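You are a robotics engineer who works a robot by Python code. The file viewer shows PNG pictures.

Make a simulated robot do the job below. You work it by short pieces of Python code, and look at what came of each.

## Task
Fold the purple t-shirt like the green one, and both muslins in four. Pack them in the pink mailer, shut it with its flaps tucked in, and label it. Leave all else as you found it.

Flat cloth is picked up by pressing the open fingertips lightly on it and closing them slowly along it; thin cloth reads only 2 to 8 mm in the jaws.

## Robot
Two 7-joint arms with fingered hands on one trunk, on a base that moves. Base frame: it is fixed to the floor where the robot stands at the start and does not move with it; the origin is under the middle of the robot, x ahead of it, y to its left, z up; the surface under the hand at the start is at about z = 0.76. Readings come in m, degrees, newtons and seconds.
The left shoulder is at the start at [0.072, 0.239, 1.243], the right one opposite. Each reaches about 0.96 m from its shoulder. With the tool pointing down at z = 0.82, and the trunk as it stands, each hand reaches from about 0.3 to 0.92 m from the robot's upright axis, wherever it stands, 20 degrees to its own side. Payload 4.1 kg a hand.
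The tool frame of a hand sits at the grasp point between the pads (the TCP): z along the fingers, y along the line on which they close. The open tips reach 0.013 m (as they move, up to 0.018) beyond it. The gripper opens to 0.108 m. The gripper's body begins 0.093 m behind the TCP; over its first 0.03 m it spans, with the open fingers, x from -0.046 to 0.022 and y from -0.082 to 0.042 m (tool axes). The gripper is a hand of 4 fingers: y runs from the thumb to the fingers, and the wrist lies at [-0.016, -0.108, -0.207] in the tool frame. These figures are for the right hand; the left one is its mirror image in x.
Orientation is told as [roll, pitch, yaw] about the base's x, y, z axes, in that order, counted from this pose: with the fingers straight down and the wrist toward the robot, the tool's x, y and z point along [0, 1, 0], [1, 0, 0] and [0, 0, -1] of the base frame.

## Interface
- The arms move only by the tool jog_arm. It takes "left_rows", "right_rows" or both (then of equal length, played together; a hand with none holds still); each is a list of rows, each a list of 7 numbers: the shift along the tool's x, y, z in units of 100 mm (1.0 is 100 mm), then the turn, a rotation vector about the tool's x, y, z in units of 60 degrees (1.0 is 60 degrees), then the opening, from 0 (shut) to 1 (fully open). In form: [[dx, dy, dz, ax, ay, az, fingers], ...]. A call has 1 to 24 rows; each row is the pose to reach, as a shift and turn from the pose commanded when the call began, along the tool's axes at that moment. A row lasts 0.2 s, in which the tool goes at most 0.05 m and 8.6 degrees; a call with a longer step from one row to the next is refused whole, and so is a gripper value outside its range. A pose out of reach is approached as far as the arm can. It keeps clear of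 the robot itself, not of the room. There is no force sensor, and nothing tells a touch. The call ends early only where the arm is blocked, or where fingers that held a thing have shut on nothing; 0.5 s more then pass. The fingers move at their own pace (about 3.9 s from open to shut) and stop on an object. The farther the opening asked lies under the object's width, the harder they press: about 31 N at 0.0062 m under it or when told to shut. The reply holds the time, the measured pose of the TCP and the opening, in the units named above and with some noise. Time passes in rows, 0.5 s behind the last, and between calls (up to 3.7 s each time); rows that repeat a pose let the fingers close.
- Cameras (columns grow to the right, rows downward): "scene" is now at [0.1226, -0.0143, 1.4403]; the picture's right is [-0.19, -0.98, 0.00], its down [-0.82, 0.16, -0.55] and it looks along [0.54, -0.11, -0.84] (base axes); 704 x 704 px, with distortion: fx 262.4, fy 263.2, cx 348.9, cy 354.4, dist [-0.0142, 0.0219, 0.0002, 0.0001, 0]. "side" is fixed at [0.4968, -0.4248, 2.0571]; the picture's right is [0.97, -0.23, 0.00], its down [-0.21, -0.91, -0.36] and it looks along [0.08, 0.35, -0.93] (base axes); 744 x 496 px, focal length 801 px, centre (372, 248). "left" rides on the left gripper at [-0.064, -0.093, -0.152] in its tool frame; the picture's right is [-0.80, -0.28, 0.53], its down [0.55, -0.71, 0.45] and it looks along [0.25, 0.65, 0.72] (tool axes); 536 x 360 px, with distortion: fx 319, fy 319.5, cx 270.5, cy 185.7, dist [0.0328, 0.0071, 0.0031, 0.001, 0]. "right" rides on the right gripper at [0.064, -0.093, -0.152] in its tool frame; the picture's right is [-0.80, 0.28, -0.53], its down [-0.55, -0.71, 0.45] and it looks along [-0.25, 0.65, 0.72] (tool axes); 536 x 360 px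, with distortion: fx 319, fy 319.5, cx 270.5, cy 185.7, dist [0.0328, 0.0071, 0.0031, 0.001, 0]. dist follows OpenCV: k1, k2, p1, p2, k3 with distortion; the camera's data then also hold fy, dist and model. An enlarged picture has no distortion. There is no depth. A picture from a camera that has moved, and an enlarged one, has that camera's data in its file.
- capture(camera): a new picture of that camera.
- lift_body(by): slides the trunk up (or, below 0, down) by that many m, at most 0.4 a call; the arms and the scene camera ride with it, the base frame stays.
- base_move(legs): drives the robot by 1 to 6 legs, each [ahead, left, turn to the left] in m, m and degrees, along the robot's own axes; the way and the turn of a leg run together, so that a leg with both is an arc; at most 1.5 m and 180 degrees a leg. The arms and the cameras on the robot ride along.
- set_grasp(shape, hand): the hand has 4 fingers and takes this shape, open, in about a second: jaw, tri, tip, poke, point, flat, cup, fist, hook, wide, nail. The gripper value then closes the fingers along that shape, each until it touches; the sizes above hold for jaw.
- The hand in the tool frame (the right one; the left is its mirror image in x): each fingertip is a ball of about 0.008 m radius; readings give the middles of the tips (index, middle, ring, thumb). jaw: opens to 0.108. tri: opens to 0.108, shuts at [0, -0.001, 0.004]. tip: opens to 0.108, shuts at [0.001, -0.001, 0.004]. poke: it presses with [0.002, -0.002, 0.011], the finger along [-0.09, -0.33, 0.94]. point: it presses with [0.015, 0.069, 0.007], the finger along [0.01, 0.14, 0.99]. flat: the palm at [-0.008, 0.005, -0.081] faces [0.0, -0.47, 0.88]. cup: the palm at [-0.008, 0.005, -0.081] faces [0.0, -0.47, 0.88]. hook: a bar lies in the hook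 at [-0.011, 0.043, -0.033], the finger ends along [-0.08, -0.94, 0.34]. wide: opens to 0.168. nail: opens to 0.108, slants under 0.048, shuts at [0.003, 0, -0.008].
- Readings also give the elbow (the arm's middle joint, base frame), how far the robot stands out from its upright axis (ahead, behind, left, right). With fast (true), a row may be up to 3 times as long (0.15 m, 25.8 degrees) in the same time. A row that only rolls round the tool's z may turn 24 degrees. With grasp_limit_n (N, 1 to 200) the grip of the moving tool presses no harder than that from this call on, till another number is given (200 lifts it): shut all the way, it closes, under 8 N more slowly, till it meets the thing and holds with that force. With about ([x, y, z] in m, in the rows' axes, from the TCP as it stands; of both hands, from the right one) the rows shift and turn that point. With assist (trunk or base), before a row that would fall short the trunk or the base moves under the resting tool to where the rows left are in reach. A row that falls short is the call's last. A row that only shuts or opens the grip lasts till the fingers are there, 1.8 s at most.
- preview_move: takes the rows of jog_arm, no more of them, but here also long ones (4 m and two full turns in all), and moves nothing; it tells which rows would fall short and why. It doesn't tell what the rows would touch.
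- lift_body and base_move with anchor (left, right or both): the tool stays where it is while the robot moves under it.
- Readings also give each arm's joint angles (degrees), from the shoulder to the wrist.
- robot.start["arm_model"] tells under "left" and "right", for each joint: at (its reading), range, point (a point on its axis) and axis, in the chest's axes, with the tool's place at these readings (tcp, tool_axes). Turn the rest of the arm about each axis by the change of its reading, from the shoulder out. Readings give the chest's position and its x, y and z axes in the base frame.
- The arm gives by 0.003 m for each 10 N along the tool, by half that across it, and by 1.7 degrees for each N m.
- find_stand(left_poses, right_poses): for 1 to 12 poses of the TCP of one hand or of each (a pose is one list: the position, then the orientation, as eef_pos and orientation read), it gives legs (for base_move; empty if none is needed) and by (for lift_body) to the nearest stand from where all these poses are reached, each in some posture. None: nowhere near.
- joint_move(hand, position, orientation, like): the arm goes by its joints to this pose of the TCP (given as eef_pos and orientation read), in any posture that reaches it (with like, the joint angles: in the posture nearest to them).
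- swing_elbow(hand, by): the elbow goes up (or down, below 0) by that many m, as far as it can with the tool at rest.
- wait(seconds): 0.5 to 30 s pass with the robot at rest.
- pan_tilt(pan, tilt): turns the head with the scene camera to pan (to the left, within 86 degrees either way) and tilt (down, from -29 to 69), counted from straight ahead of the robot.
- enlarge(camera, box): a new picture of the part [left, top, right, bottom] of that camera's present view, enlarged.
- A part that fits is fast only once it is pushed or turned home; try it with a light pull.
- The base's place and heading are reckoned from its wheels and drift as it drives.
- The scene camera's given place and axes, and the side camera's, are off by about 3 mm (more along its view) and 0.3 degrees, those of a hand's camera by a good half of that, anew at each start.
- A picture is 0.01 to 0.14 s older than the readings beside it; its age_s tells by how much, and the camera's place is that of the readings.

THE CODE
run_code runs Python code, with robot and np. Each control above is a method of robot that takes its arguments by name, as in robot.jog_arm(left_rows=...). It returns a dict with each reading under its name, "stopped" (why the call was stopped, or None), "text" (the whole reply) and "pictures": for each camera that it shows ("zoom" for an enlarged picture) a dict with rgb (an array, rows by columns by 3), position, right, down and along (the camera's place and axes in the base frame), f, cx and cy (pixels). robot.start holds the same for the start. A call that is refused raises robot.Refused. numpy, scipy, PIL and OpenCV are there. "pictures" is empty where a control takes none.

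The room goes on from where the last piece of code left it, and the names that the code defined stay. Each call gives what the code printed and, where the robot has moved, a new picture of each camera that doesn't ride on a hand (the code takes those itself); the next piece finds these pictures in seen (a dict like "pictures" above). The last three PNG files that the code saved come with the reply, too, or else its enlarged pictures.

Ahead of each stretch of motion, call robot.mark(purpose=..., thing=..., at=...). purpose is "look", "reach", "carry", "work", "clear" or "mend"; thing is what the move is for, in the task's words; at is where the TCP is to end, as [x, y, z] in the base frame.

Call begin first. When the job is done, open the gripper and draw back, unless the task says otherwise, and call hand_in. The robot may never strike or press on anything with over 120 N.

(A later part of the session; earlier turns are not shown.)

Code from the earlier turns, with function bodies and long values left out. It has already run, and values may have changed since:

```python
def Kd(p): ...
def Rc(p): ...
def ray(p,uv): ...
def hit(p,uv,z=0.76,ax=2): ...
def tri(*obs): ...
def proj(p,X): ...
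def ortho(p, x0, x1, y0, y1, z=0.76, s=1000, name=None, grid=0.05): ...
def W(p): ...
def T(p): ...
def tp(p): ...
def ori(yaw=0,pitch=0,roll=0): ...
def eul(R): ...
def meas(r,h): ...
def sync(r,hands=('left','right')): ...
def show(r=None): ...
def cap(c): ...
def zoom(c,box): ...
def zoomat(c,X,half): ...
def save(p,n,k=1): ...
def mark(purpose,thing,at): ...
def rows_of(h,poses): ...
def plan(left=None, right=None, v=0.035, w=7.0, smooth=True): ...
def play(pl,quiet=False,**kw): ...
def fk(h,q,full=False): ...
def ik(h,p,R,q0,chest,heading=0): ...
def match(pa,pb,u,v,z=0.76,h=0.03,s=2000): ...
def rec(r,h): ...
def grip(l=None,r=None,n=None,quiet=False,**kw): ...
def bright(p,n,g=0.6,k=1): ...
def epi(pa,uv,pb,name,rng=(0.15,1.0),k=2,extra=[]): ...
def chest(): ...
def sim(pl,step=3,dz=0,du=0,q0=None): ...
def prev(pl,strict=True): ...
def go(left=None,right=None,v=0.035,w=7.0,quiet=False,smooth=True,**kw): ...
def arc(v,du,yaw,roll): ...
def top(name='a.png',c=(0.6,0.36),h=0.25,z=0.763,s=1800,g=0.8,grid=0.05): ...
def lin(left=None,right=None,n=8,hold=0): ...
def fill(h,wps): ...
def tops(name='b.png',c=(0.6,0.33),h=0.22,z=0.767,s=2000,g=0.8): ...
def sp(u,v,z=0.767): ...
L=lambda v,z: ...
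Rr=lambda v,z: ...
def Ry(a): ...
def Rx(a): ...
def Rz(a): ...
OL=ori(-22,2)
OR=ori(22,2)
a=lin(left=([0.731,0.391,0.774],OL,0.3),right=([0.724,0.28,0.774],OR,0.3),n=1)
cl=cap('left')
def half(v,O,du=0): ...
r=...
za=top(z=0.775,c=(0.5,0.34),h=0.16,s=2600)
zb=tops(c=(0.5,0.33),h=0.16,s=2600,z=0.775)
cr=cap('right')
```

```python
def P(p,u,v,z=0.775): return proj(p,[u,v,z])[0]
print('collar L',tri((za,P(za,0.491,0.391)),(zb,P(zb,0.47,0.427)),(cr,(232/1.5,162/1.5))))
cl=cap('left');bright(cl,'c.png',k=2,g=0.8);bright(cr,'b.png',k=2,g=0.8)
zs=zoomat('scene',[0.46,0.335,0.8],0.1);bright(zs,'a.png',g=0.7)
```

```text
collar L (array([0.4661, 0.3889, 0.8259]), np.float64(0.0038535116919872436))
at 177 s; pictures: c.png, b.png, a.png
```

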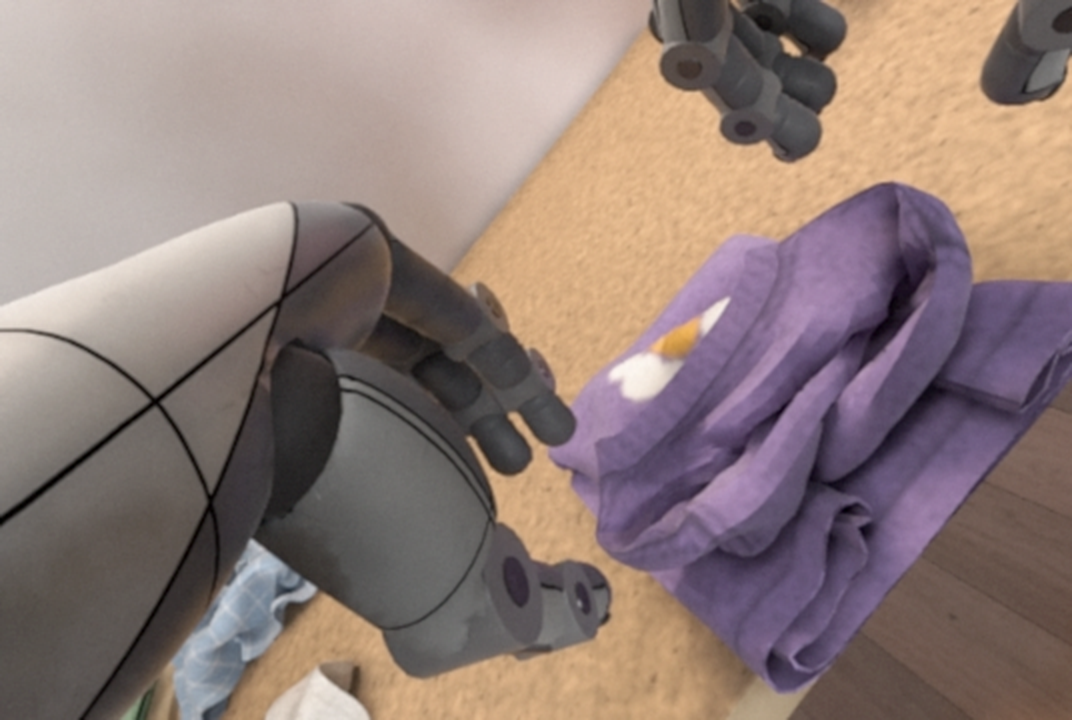

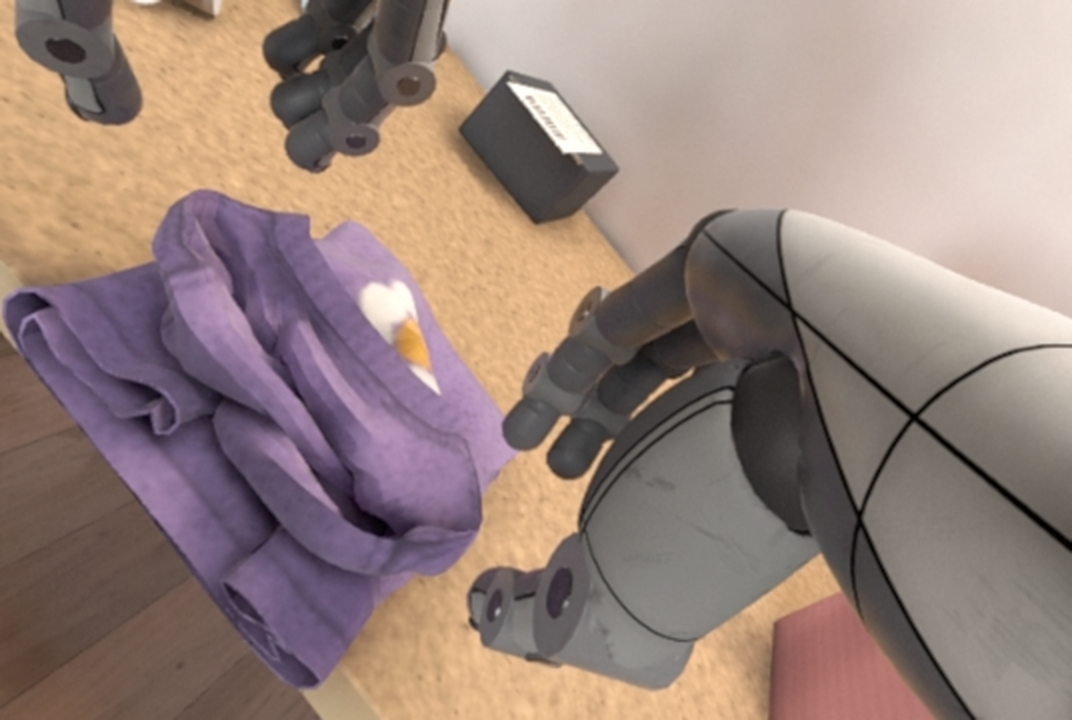

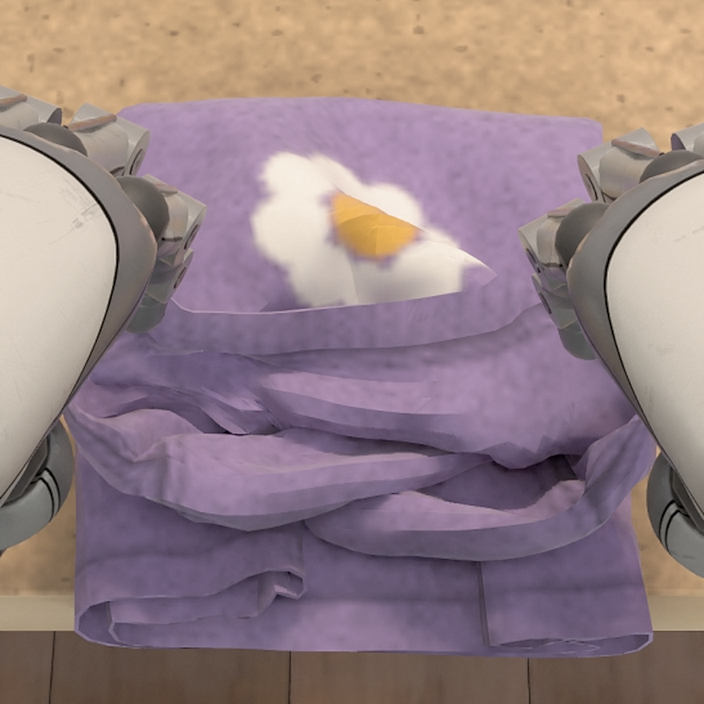

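```python
print('colL',tri((cl,(598/2,443/2)),(cr,(307/2,215/2)),(zs,(172,298))))
print('colR',tri((cl,(750/2,250/2)),(cr,(440/2,425/2)),(zs,(495,272))), tri((cl,(750/2,250/2)),(zs,(495,272))))
print('seamR',tri((cl,(778/2,243/2)),(cr,(462/2,437/2))))
print('shR',tri((cl,(895/2,185/2)),(cr,(478/2,528/2)),(zs,(640,415))))
print('shL',tri((cl,(600/2,545/2)),(cr,(210/2,192/2)),(zs,(68,402))))
print('hemL',tri((cl,(785/2,690/2)),(cr,(10/2,300/2)),(zs,(78,635))),'hemR',tri((cr,(315/2,685/2)),(zs,(652,640))))
print('sleeve',tri((cl,(822/2,478/2)),(cr,(215/2,410/2)),(zs,(305,525))))
print('foldR',tri((cl,(735/2,237/2)),(zs,(600,122))))
```

```text
colL (array([0.4616, 0.3884, 0.8296]), np.float64(0.0023496713236224437))
colR (array([0.4777, 0.2949, 0.8133]), np.float64(0.007872193459967163)) (array([0.4749, 0.2958, 0.8224]), np.float64(0.0007266362313935347))
seamR (array([0.4703, 0.2865, 0.8155]), np.float64(0.0012472279288339757))
shR (array([0.4345, 0.2587, 0.8207]), np.float64(0.002247879641636227))
shL (array([0.4388, 0.414 , 0.8176]), np.float64(0.003517945519546524))
hemL (array([0.3896, 0.4116, 0.7697]), np.float64(0.0015744623577484314)) hemR (array([0.3893, 0.2531, 0.7693]), np.float64(0.0013800053423753994))
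sleeve (array([0.4201, 0.3498, 0.7752]), np.float64(0.0017970481887670435))
foldR (array([0.5572, 0.2605, 0.776 ]), np.float64(0.0008052533067522929))
at 177 s; pictures: none, as the robot has not moved
```

```python
mark('reach','purple t-shirt',[0.452,0.40,0.815])
r=robot.base_move(legs=[[-0.10,0,0]],anchor='both');sync(r);show();print(chest())
OL=ori(-17,-8);OR=ori(17,-8)
r=go(left=[([0.449,0.401,0.85],OL,0.4),([0.451,0.400,0.813])],right=[([0.451,0.272,0.85],OR,0.42),([0.454,0.273,0.81])],v=[0.025,0.012])
cl=cap('left');cr=cap('right');bright(cl,'c.png',k=1.5,g=0.8);bright(cr,'b.png',k=1.5,g=0.8)
```

```text
left p [0.4215 0.4097 0.8583] rpy [  7.8 -16.7 -23. ] err_mm [0. 0. 0.] w 0.0348 q [28.0, 39.5, -68.2, 125.5, -10.9, -72.7, 62.1]
right p [0.4151 0.2582 0.8603] rpy [ -7.6 -16.7  23.1] err_mm [0. 0. 0.] w 0.036 q [55.9, 47.4, -101.0, 127.5, -10.6, -76.6, 95.8]
(array([-0.1025,  0.3255,  1.2419]), np.float64(0.9228100314878233))
left p [0.4507 0.3999 0.8137] rpy [  0.3  -8.  -17.1] err_mm [-0.3 -0.1  0.7] w 0.0414 q [29.8, 35.6, -64.4, 116.2, 2.0, -69.9, 63.3]
right p [0.4531 0.2731 0.8102] rpy [ 0.  -8.  16.9] err_mm [-0.9  0.1  0.2] w 0.0435 q [55.5, 43.9, -96.4, 116.2, 2.3, -65.8, 97.6]
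at 182 s; pictures: scene, side, c.png, b.png
```

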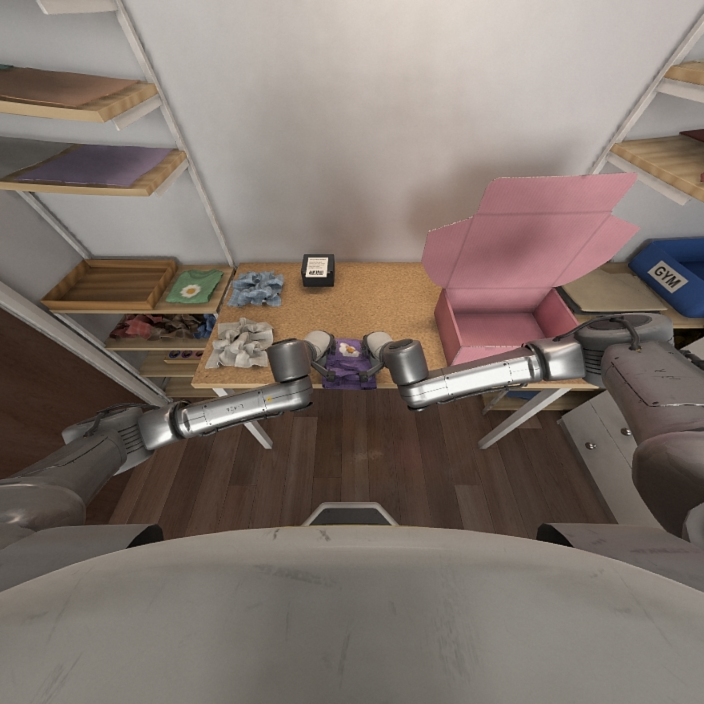

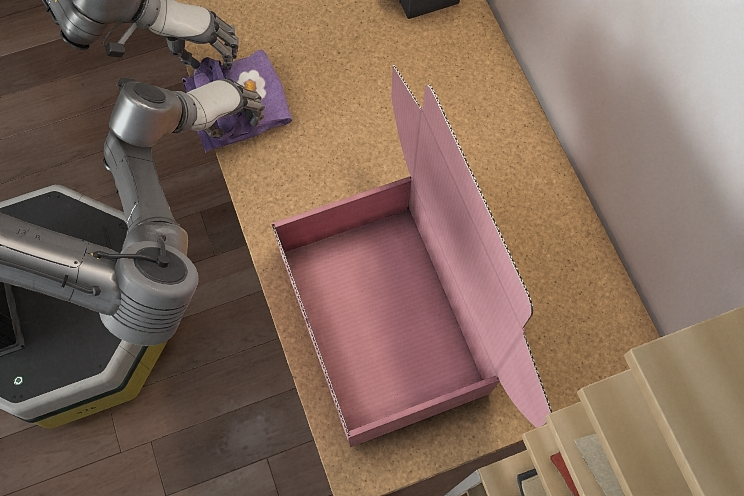

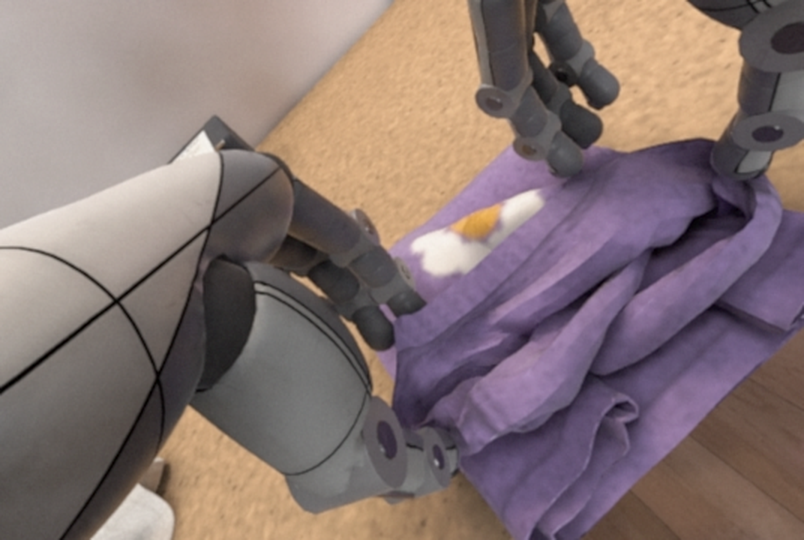

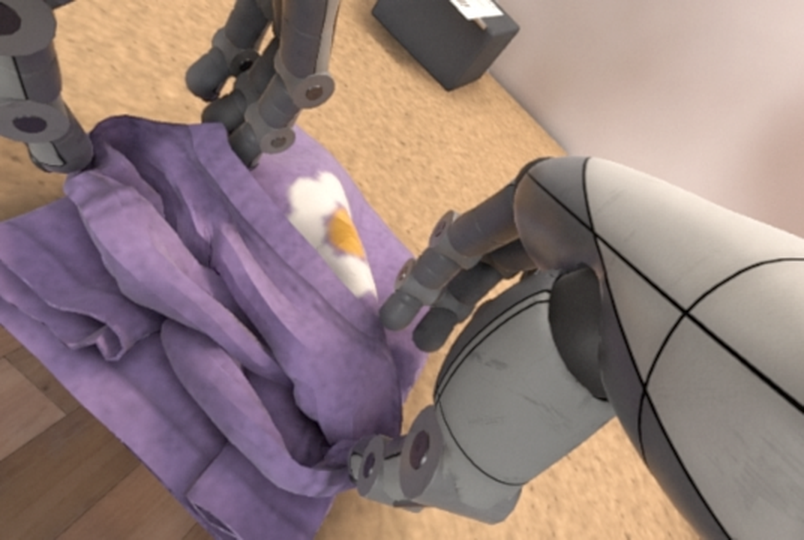

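```python
mark('work','purple t-shirt',[0.388,0.402,0.788])
r=play(lin(left=([0.442,0.402,0.812],None,0),right=([0.442,0.272,0.809],None,0),n=9,hold=1),grasp_limit_n=10);rec(r,'left');rec(r,'right')
r=go(left=[([0.425,0.403,0.822],Ry(-18)@OL),([0.40,0.403,0.808],Ry(-38)@OL),([0.388,0.403,0.788],Ry(-52)@OL)],right=[([0.425,0.27,0.82],Ry(-18)@OR),([0.40,0.268,0.808],Ry(-38)@OR),([0.388,0.267,0.788],Ry(-52)@OR)],v=0.012)
za=top(z=0.775,c=(0.5,0.34),h=0.16,s=2600);zb=tops(c=(0.5,0.33),h=0.16,s=2600,z=0.775)
cr=cap('right');bright(cr,'c.png',k=1.5,g=0.8)
```

```text
left p [0.4419 0.4018 0.8119] rpy [  0.3  -7.9 -17.1] err_mm [-0.1 -0.2 -0.1] w 0.0114 q [29.3, 36.3, -65.2, 117.4, 1.1, -70.2, 64.2]
right p [0.442 0.272 0.809] rpy [ 0.  -8.  16.9] err_mm [-0. -0.  0.] w 0.0129 q [55.2, 44.2, -97.3, 117.7, 1.2, -67.0, 98.5]
0.0114 [[-0.0072, 0.01, 0.003], [0.0098, 0.01, 0.0027], [0.027, 0.0092, 0.0011], [-0.0018, -0.0046, 0.0004]]
0.0129 [[0.0087, 0.0083, 0.002], [-0.0088, 0.0114, 0.0012], [-0.0266, 0.0109, 0.0], [0.0017, -0.0031, -0.001]]
left p [0.3874 0.4029 0.7884] rpy [ 24.5 -56.4 -31.8] err_mm [-0.6 -0.1  0.4] w 0.0051 q [9.8, 33.0, -69.1, 93.1, -91.4, -58.6, 109.1]
right p [0.3875 0.2672 0.7879] rpy [-24.4 -56.4  31.2] err_mm [-0.5  0.2 -0.1] w 0.0027 q [37.3, 33.0, -108.7, 93.9, -65.8, -92.7, 113.9]
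at 187 s; pictures: scene, side, a.png, b.png, c.png
```

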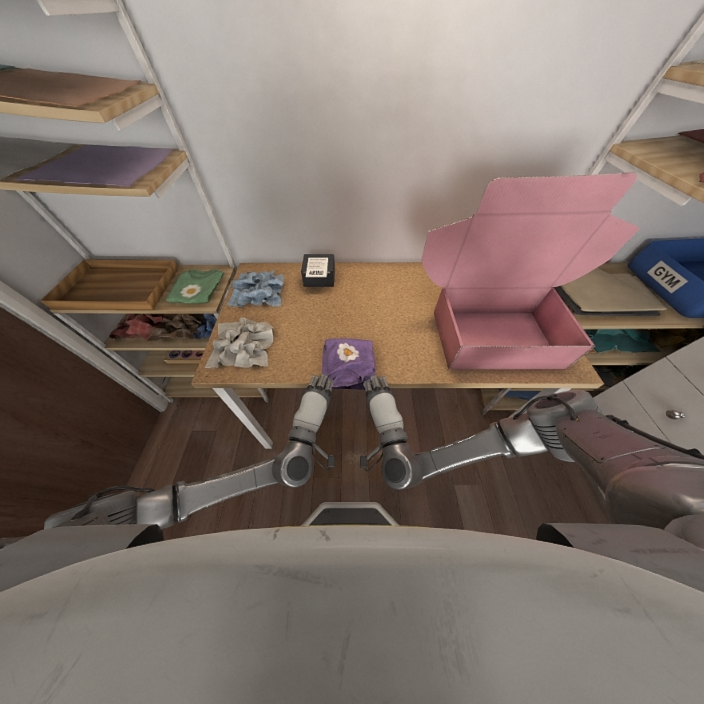

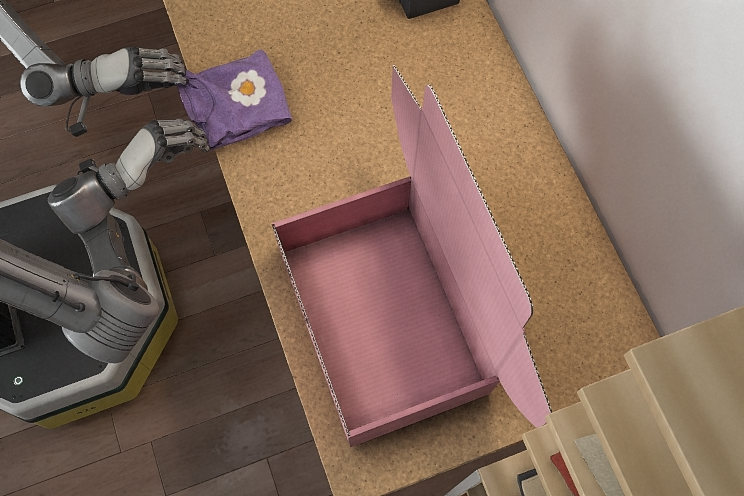

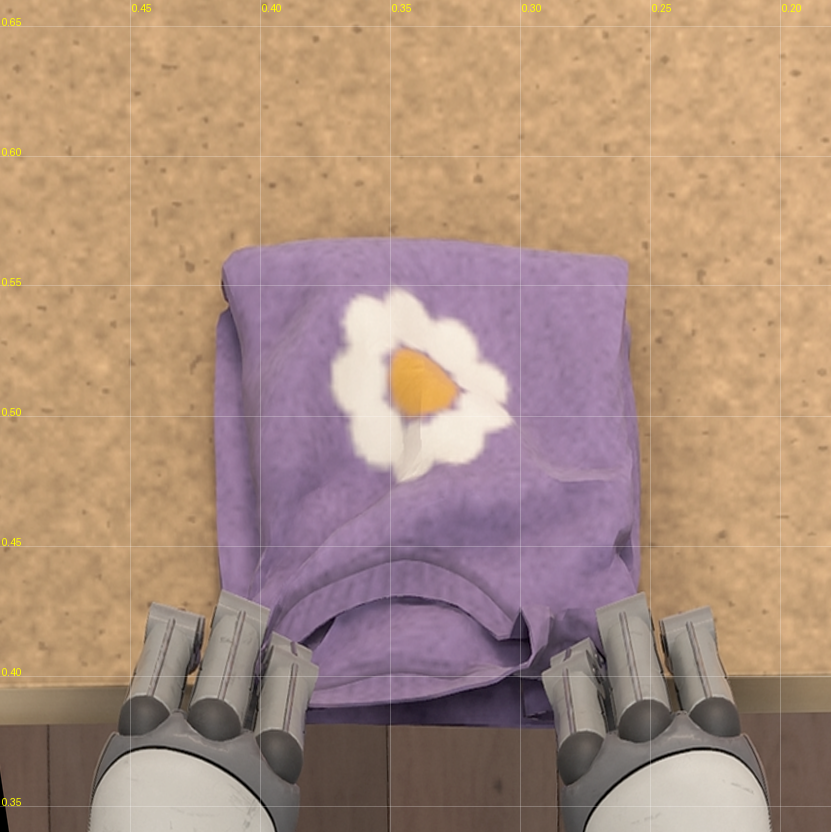

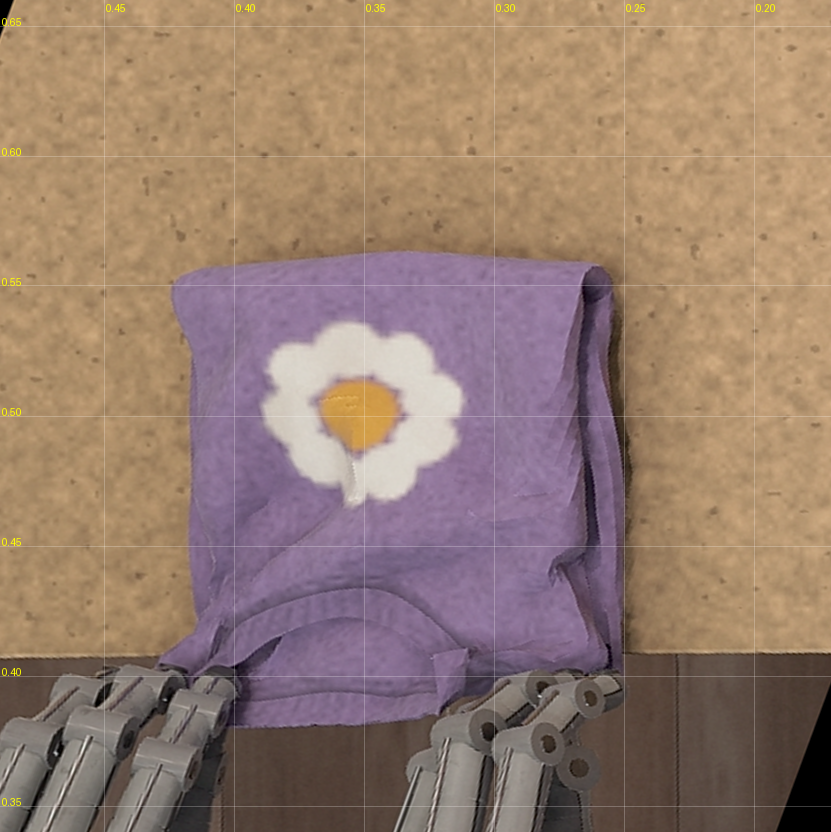

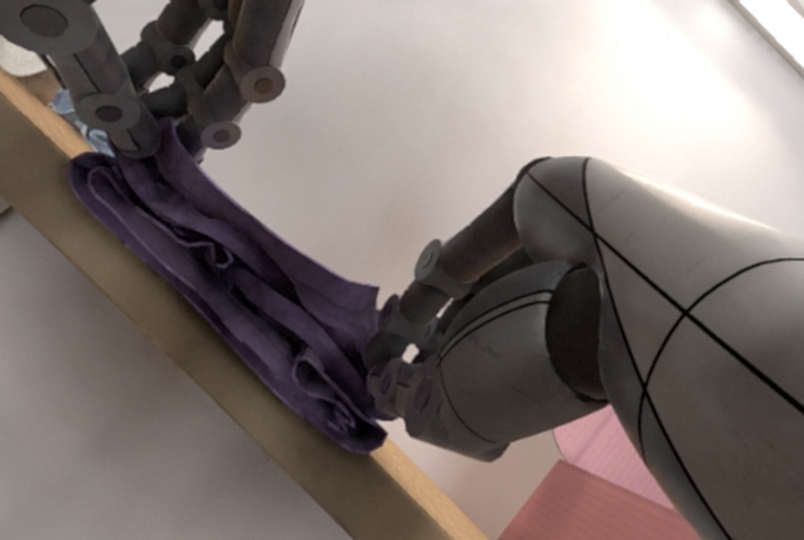

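```python
mark('clear','purple t-shirt',[0.35,0.26,0.82])
r=play(lin(left=([0.386,0.403,0.79],None,0.15),right=([0.386,0.267,0.79],None,0.15),n=4),quiet=True)
r=go(left=[([0.355,0.41,0.797],None,0.2),([0.345,0.45,0.83],Ry(-40)@OL,0.3)],right=[([0.355,0.26,0.797],None,0.2),([0.345,0.23,0.83],Ry(-40)@OR,0.3)],v=[0.012,0.02])
za=top(z=0.775,c=(0.48,0.34),h=0.14,s=3000);zb=tops(c=(0.48,0.33),h=0.14,s=3000,z=0.775)
cr=cap('right');bright(cr,'c.png',k=2,g=0.8)
```

```text
left p [0.3444 0.4499 0.83  ] rpy [ 15.7 -45.7 -24.7] err_mm [-0.6 -0.1  0. ] w 0.0312 q [3.8, 43.1, -67.1, 114.3, -73.3, -55.2, 92.6]
right p [0.345  0.2305 0.83  ] rpy [-15.8 -45.7  24.7] err_mm [0.  0.5 0. ] w 0.033 q [38.0, 43.3, -109.6, 115.4, -59.1, -91.6, 106.2]
at 191 s; pictures: scene, side, a.png, b.png, c.png
```

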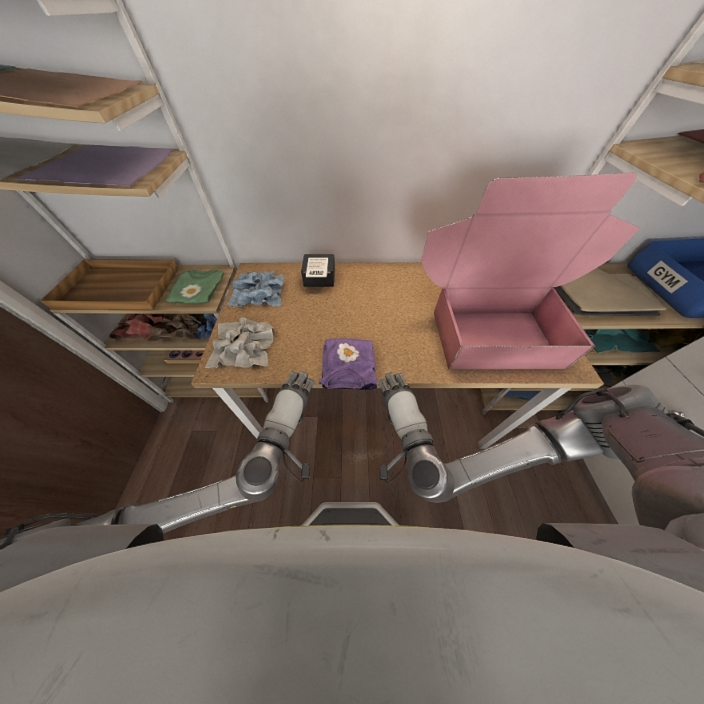

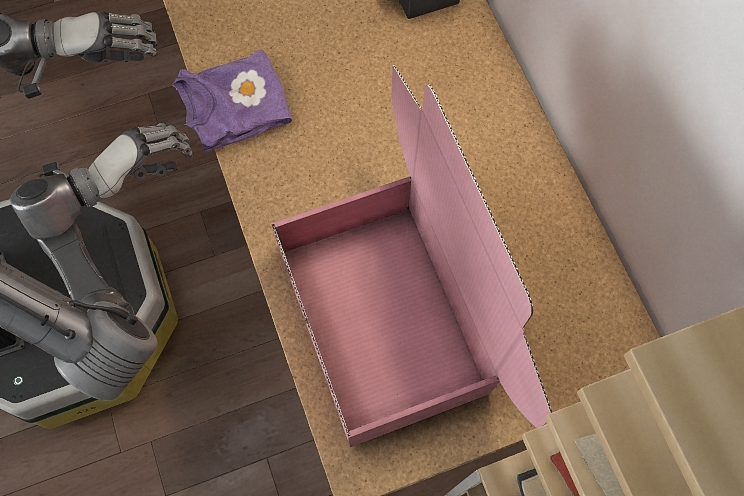

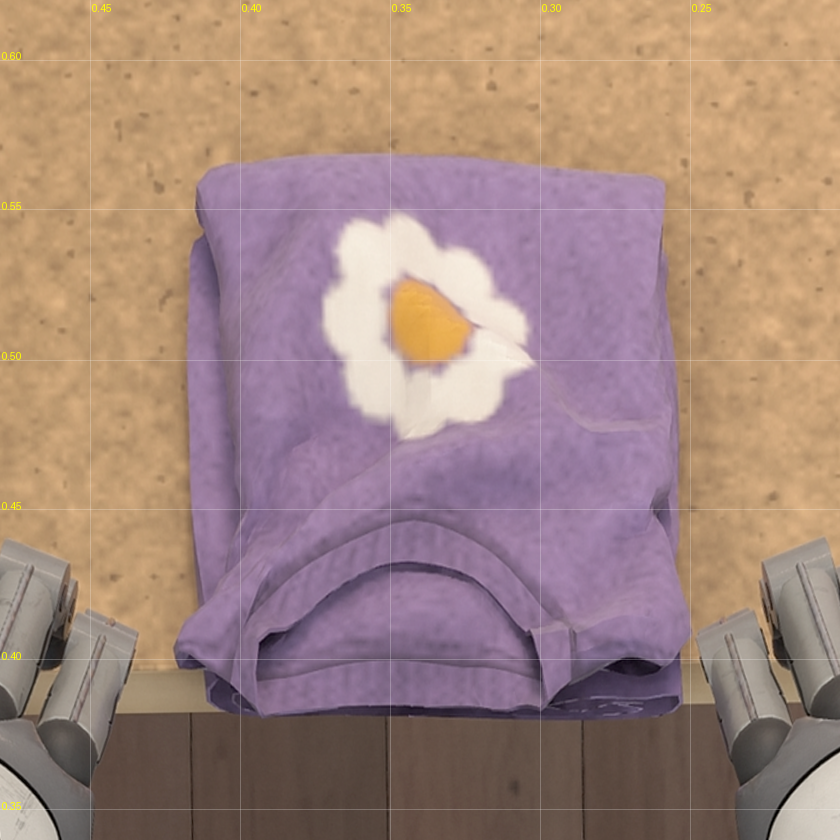

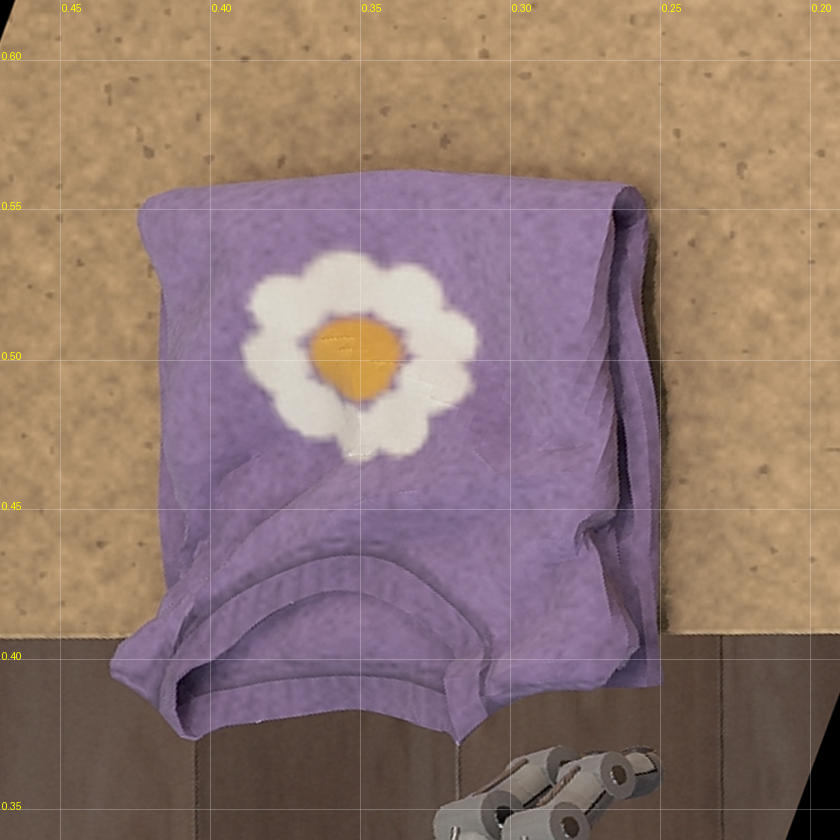

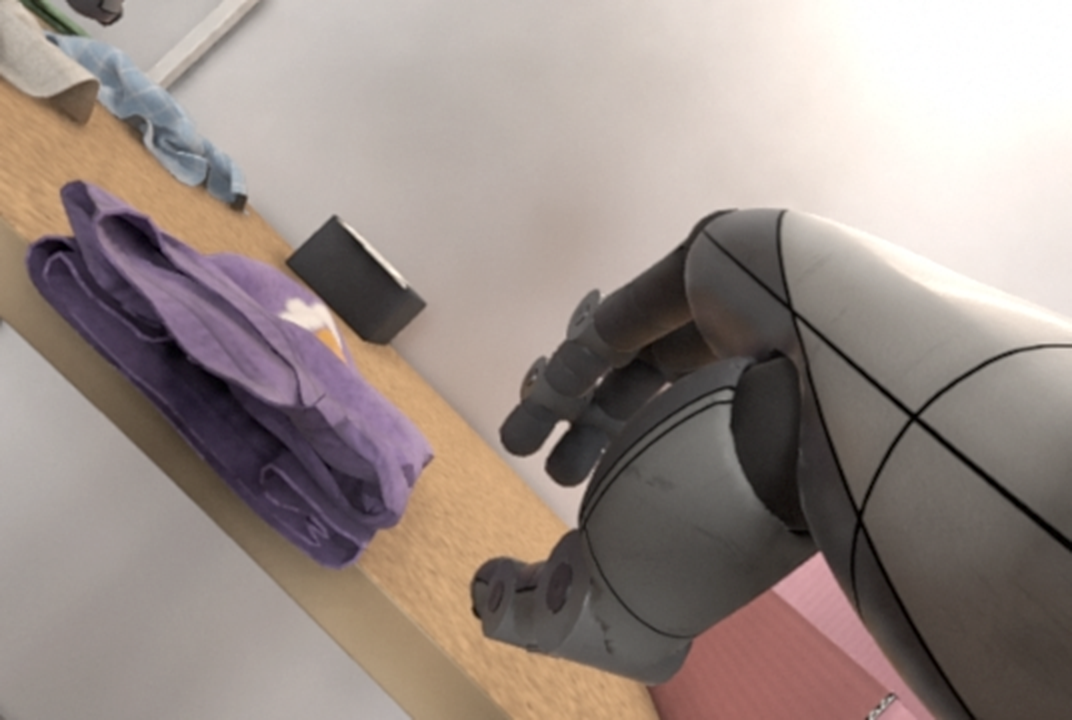

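```python
mark('reach','purple t-shirt',[0.40,0.338,0.778])
pl=plan(right=[([0.345,0.325,0.79],ori(0,-72),0.55),([0.37,0.338,0.779],ori(0,-76),0.58),([0.40,0.338,0.779],None,0.58)],left=[([0.36,0.52,0.86],ori(-35,-35),0.3)],v=[0.025,0.02,0.012])
sim(pl,step=4);prev(pl);r=play(pl)
cr=cap('right');bright(cr,'c.png',k=1.5,g=0.7);cl=cap('left');bright(cl,'b.png',k=1.5,g=0.7)
zb=zoomat('side',[0.42,0.33,0.78],0.07);bright(zb,'a.png')
```

```text
l 0 [0.346 0.455 0.832] [  4.  45. -67. 115. -71. -53.  93.] 
l 4 [0.358 0.51  0.856] [  8.  64. -60. 119. -63. -26. 109.] 
l 8 [0.36 0.52 0.86] [  8.  66. -56. 118. -64. -19. 114.] 
l 10 [0.36 0.52 0.86] [  8.  66. -56. 118. -64. -19. 114.] 
r 0 [0.345 0.237 0.827] [  37.   41. -109.  113.  -60.  -93.  107.] 
r 4 [0.346 0.312 0.795] [  31.   21. -107.   83.  -71. -107.  120.] 
r 8 [0.388 0.338 0.779] [  32.   13. -105.   66.  -72. -107.  129.] 
r 10 [0.4   0.338 0.779] [  32.   13. -104.   65.  -71. -106.  130.] 
left p [0.3594 0.5206 0.8601] rpy [ -0.  -34.8 -35.2] err_mm [-0.6  0.6  0.1] w 0.0312 q [9.2, 67.5, -57.9, 118.3, -65.4, -19.9, 115.8]
right p [0.3999 0.3387 0.7795] rpy [  0.3 -76.   -0.3] err_mm [-0.1  0.7  0.5] w 0.0609 q [24.9, 13.8, -91.1, 64.8, -84.0, -96.9, 127.6]
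at 194 s; pictures: scene, side, c.png, b.png, a.png
```

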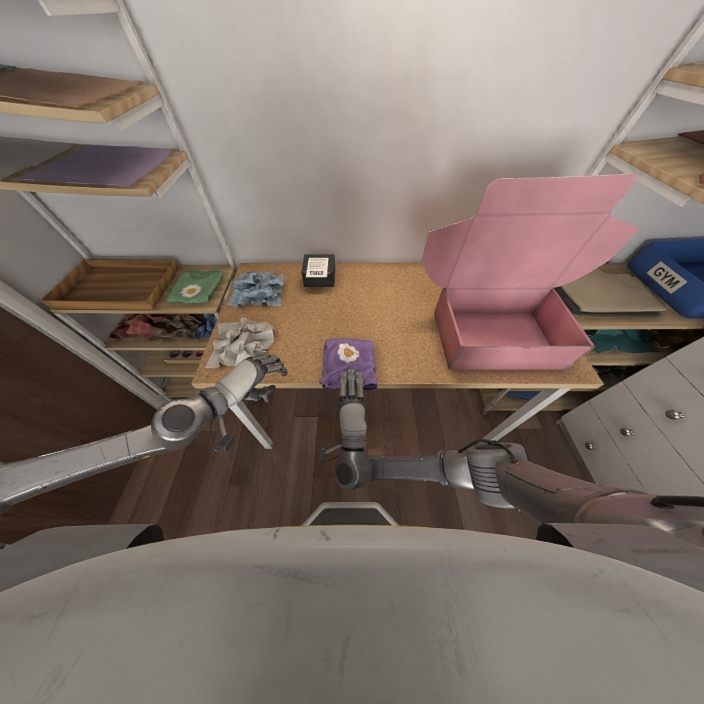

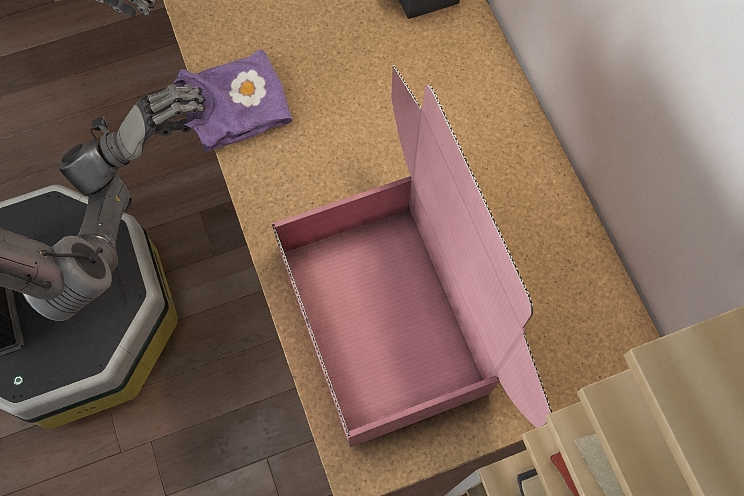

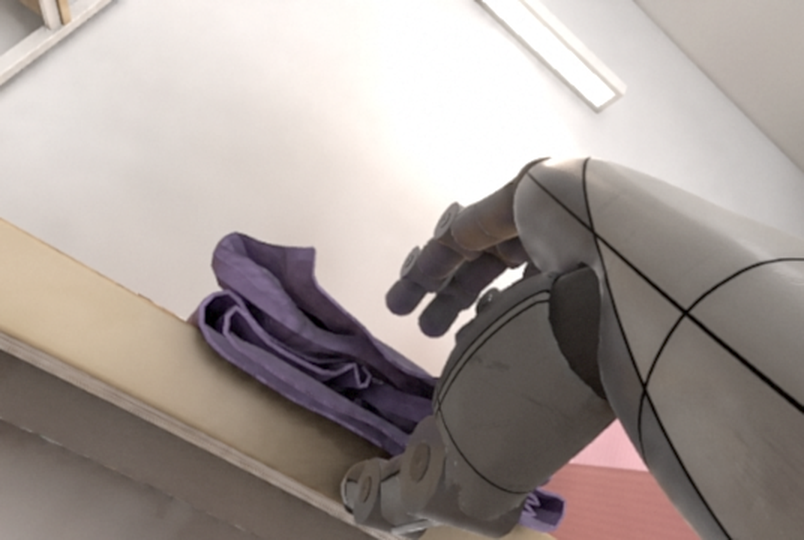

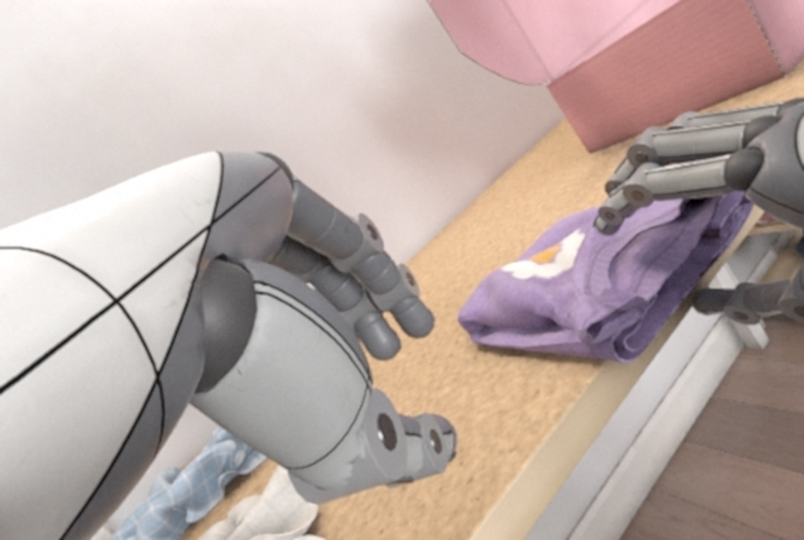

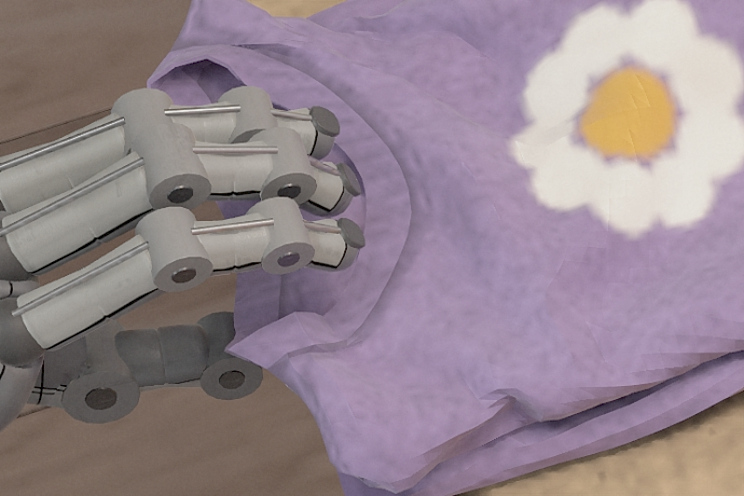

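```python
mark('work','purple t-shirt',[0.375,0.338,0.775])
r=play(lin(right=([0.40,0.338,0.778],None,0),n=12,hold=2),grasp_limit_n=10);rec(r,'right')
r=go(right=[([0.373,0.338,0.775])],v=0.008);rec(r,'right')
cr=cap('right');bright(cr,'c.png',k=1.5,g=0.7);cl=cap('left');bright(cl,'b.png',k=1.5,g=0.7)
zb=tops('a.png',c=(0.48,0.33),h=0.14,s=3000,z=0.775)
```

```text
left p [0.3594 0.5206 0.8601] rpy [ -0.  -34.8 -35.2] err_mm [-0.6  0.6  0.1] w 0.0312 q [9.2, 67.5, -57.9, 118.3, -65.4, -19.9, 115.8]
right p [0.3997 0.3385 0.7786] rpy [  0.3 -76.   -0.4] err_mm [-0.3  0.5  0.6] w 0.0147 q [24.8, 13.7, -91.1, 64.7, -84.0, -96.9, 127.7]
0.0147 [[0.0075, 0.0123, 0.0029], [-0.0098, 0.014, 0.0021], [-0.0266, 0.0109, -0.0001], [0.002, -0.0058, -0.0004]]
left p [0.3595 0.5206 0.8601] rpy [ -0.  -34.8 -35.2] err_mm [-0.5  0.6  0.1] w 0.0312 q [9.2, 67.5, -57.9, 118.3, -65.4, -19.9, 115.8]
right p [0.3729 0.3385 0.7753] rpy [  0.3 -75.9  -0.4] err_mm [-0.1  0.5  0.3] w 0.0054 q [22.7, 13.8, -92.0, 66.1, -85.7, -98.6, 126.4]
0.0054 [[0.0074, 0.0109, 0.0037], [-0.01, 0.01, 0.0045], [-0.0271, 0.0065, 0.0003], [0.0027, -0.0045, 0.0022]]
at 202 s; pictures: scene, side, c.png, b.png, a.png
```

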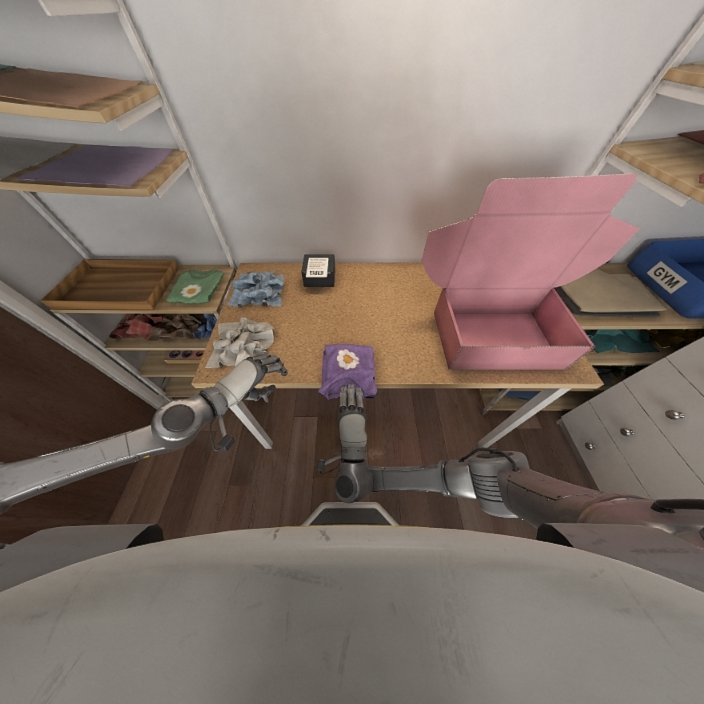

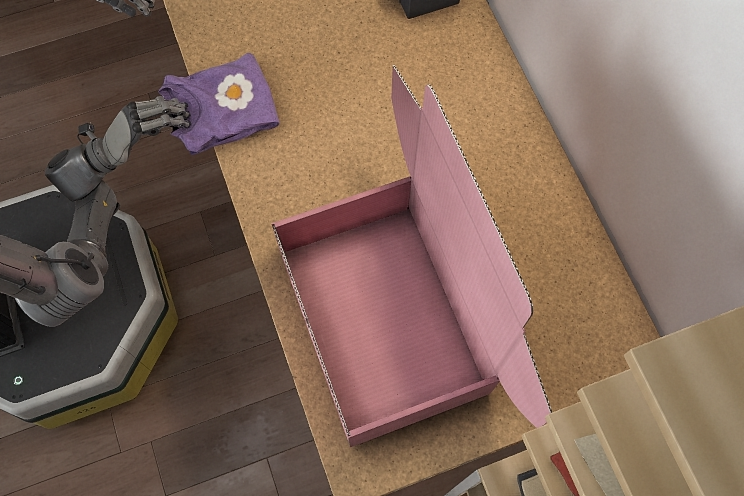

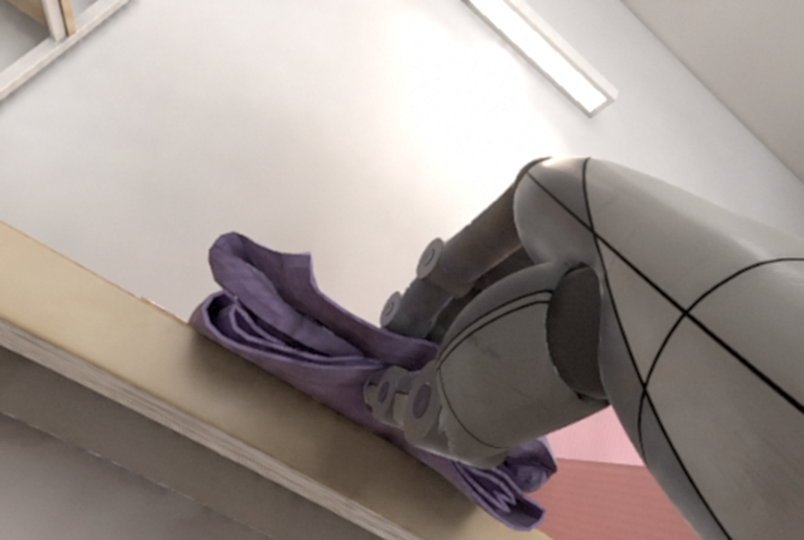

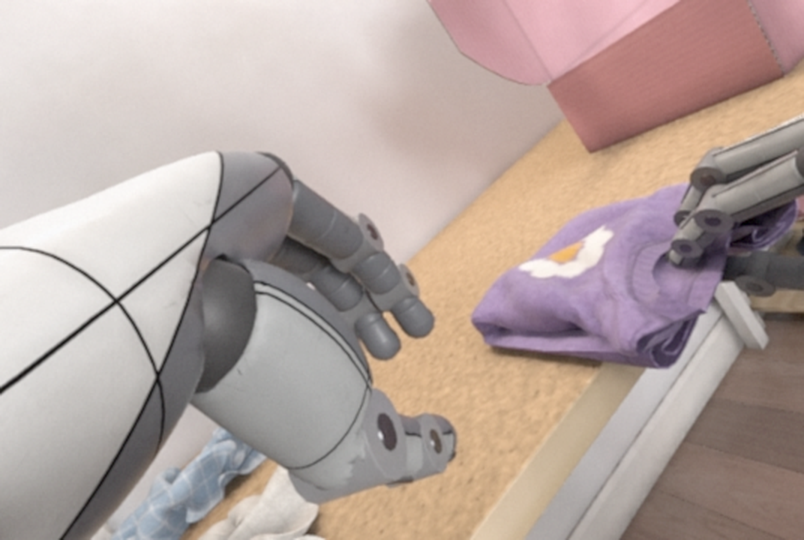

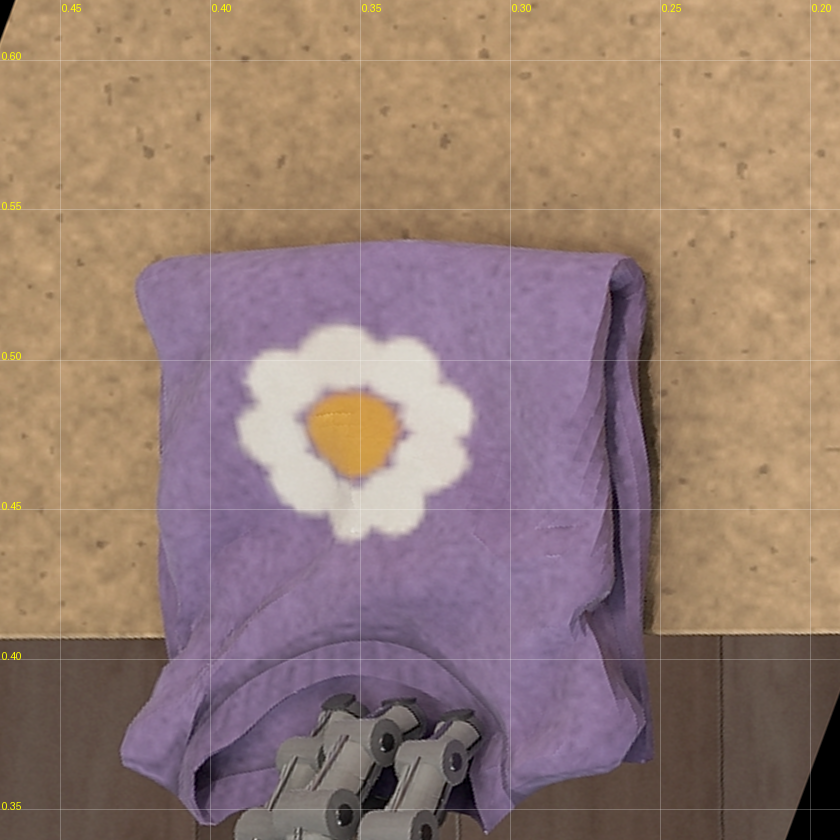

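```python
mark('reach','purple t-shirt',[0.397,0.338,0.774])
r=play(lin(right=([0.373,0.338,0.772],None,0.45),n=9,hold=1),quiet=True)
r=go(right=[([0.398,0.338,0.772])],v=0.012,quiet=True)
r=play(lin(right=([0.398,0.338,0.776],None,0),n=9,hold=4),grasp_limit_n=14);rec(r,'right')
cr=cap('right');bright(cr,'c.png',k=1.5,g=0.7);cl=cap('left');bright(cl,'b.png',k=1.5,g=0.7)
# box geometry in the present frame
zx=zoomat('scene',[0.6,-0.14,0.85],0.27);save(zx,'a.png');sd=cap('side')
for nm,X in dict(FL=[0.4573,0.0895,0.8651],FR=[0.5002,-0.2632,0.8681],BL=[0.6879,0.1179,0.8784],BR=[0.731,-0.2322,0.8795]).items(): print(nm,T(X),proj(zx,T(X)))
```

```text
left p [0.3594 0.5206 0.8601] rpy [ -0.  -34.8 -35.2] err_mm [-0.6  0.6  0.1] w 0.0312 q [9.2, 67.6, -57.9, 118.3, -65.3, -19.9, 115.7]
right p [0.3975 0.3388 0.7761] rpy [  0.3 -75.9  -0.4] err_mm [-0.5  0.8  0.1] w 0.0138 q [24.9, 13.5, -91.8, 64.2, -83.6, -97.5, 128.0]
0.0138 [[0.0076, 0.0141, 0.0038], [-0.01, 0.016, 0.0045], [-0.0274, 0.0114, 0.0017], [0.0012, -0.0069, 0.0003]]
FL [0.4649 0.0315 0.8651] [[178.8489 480.3481]]
FR [ 0.4633 -0.3238  0.8681] [[709.0937 486.3992]]
BL [0.6973 0.0308 0.8784] [[118.4577 238.6122]]
BR [ 0.6961 -0.322   0.8795] [[564.5948 243.4166]]
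at 210 s; pictures: scene, side, c.png, b.png, a.png
```

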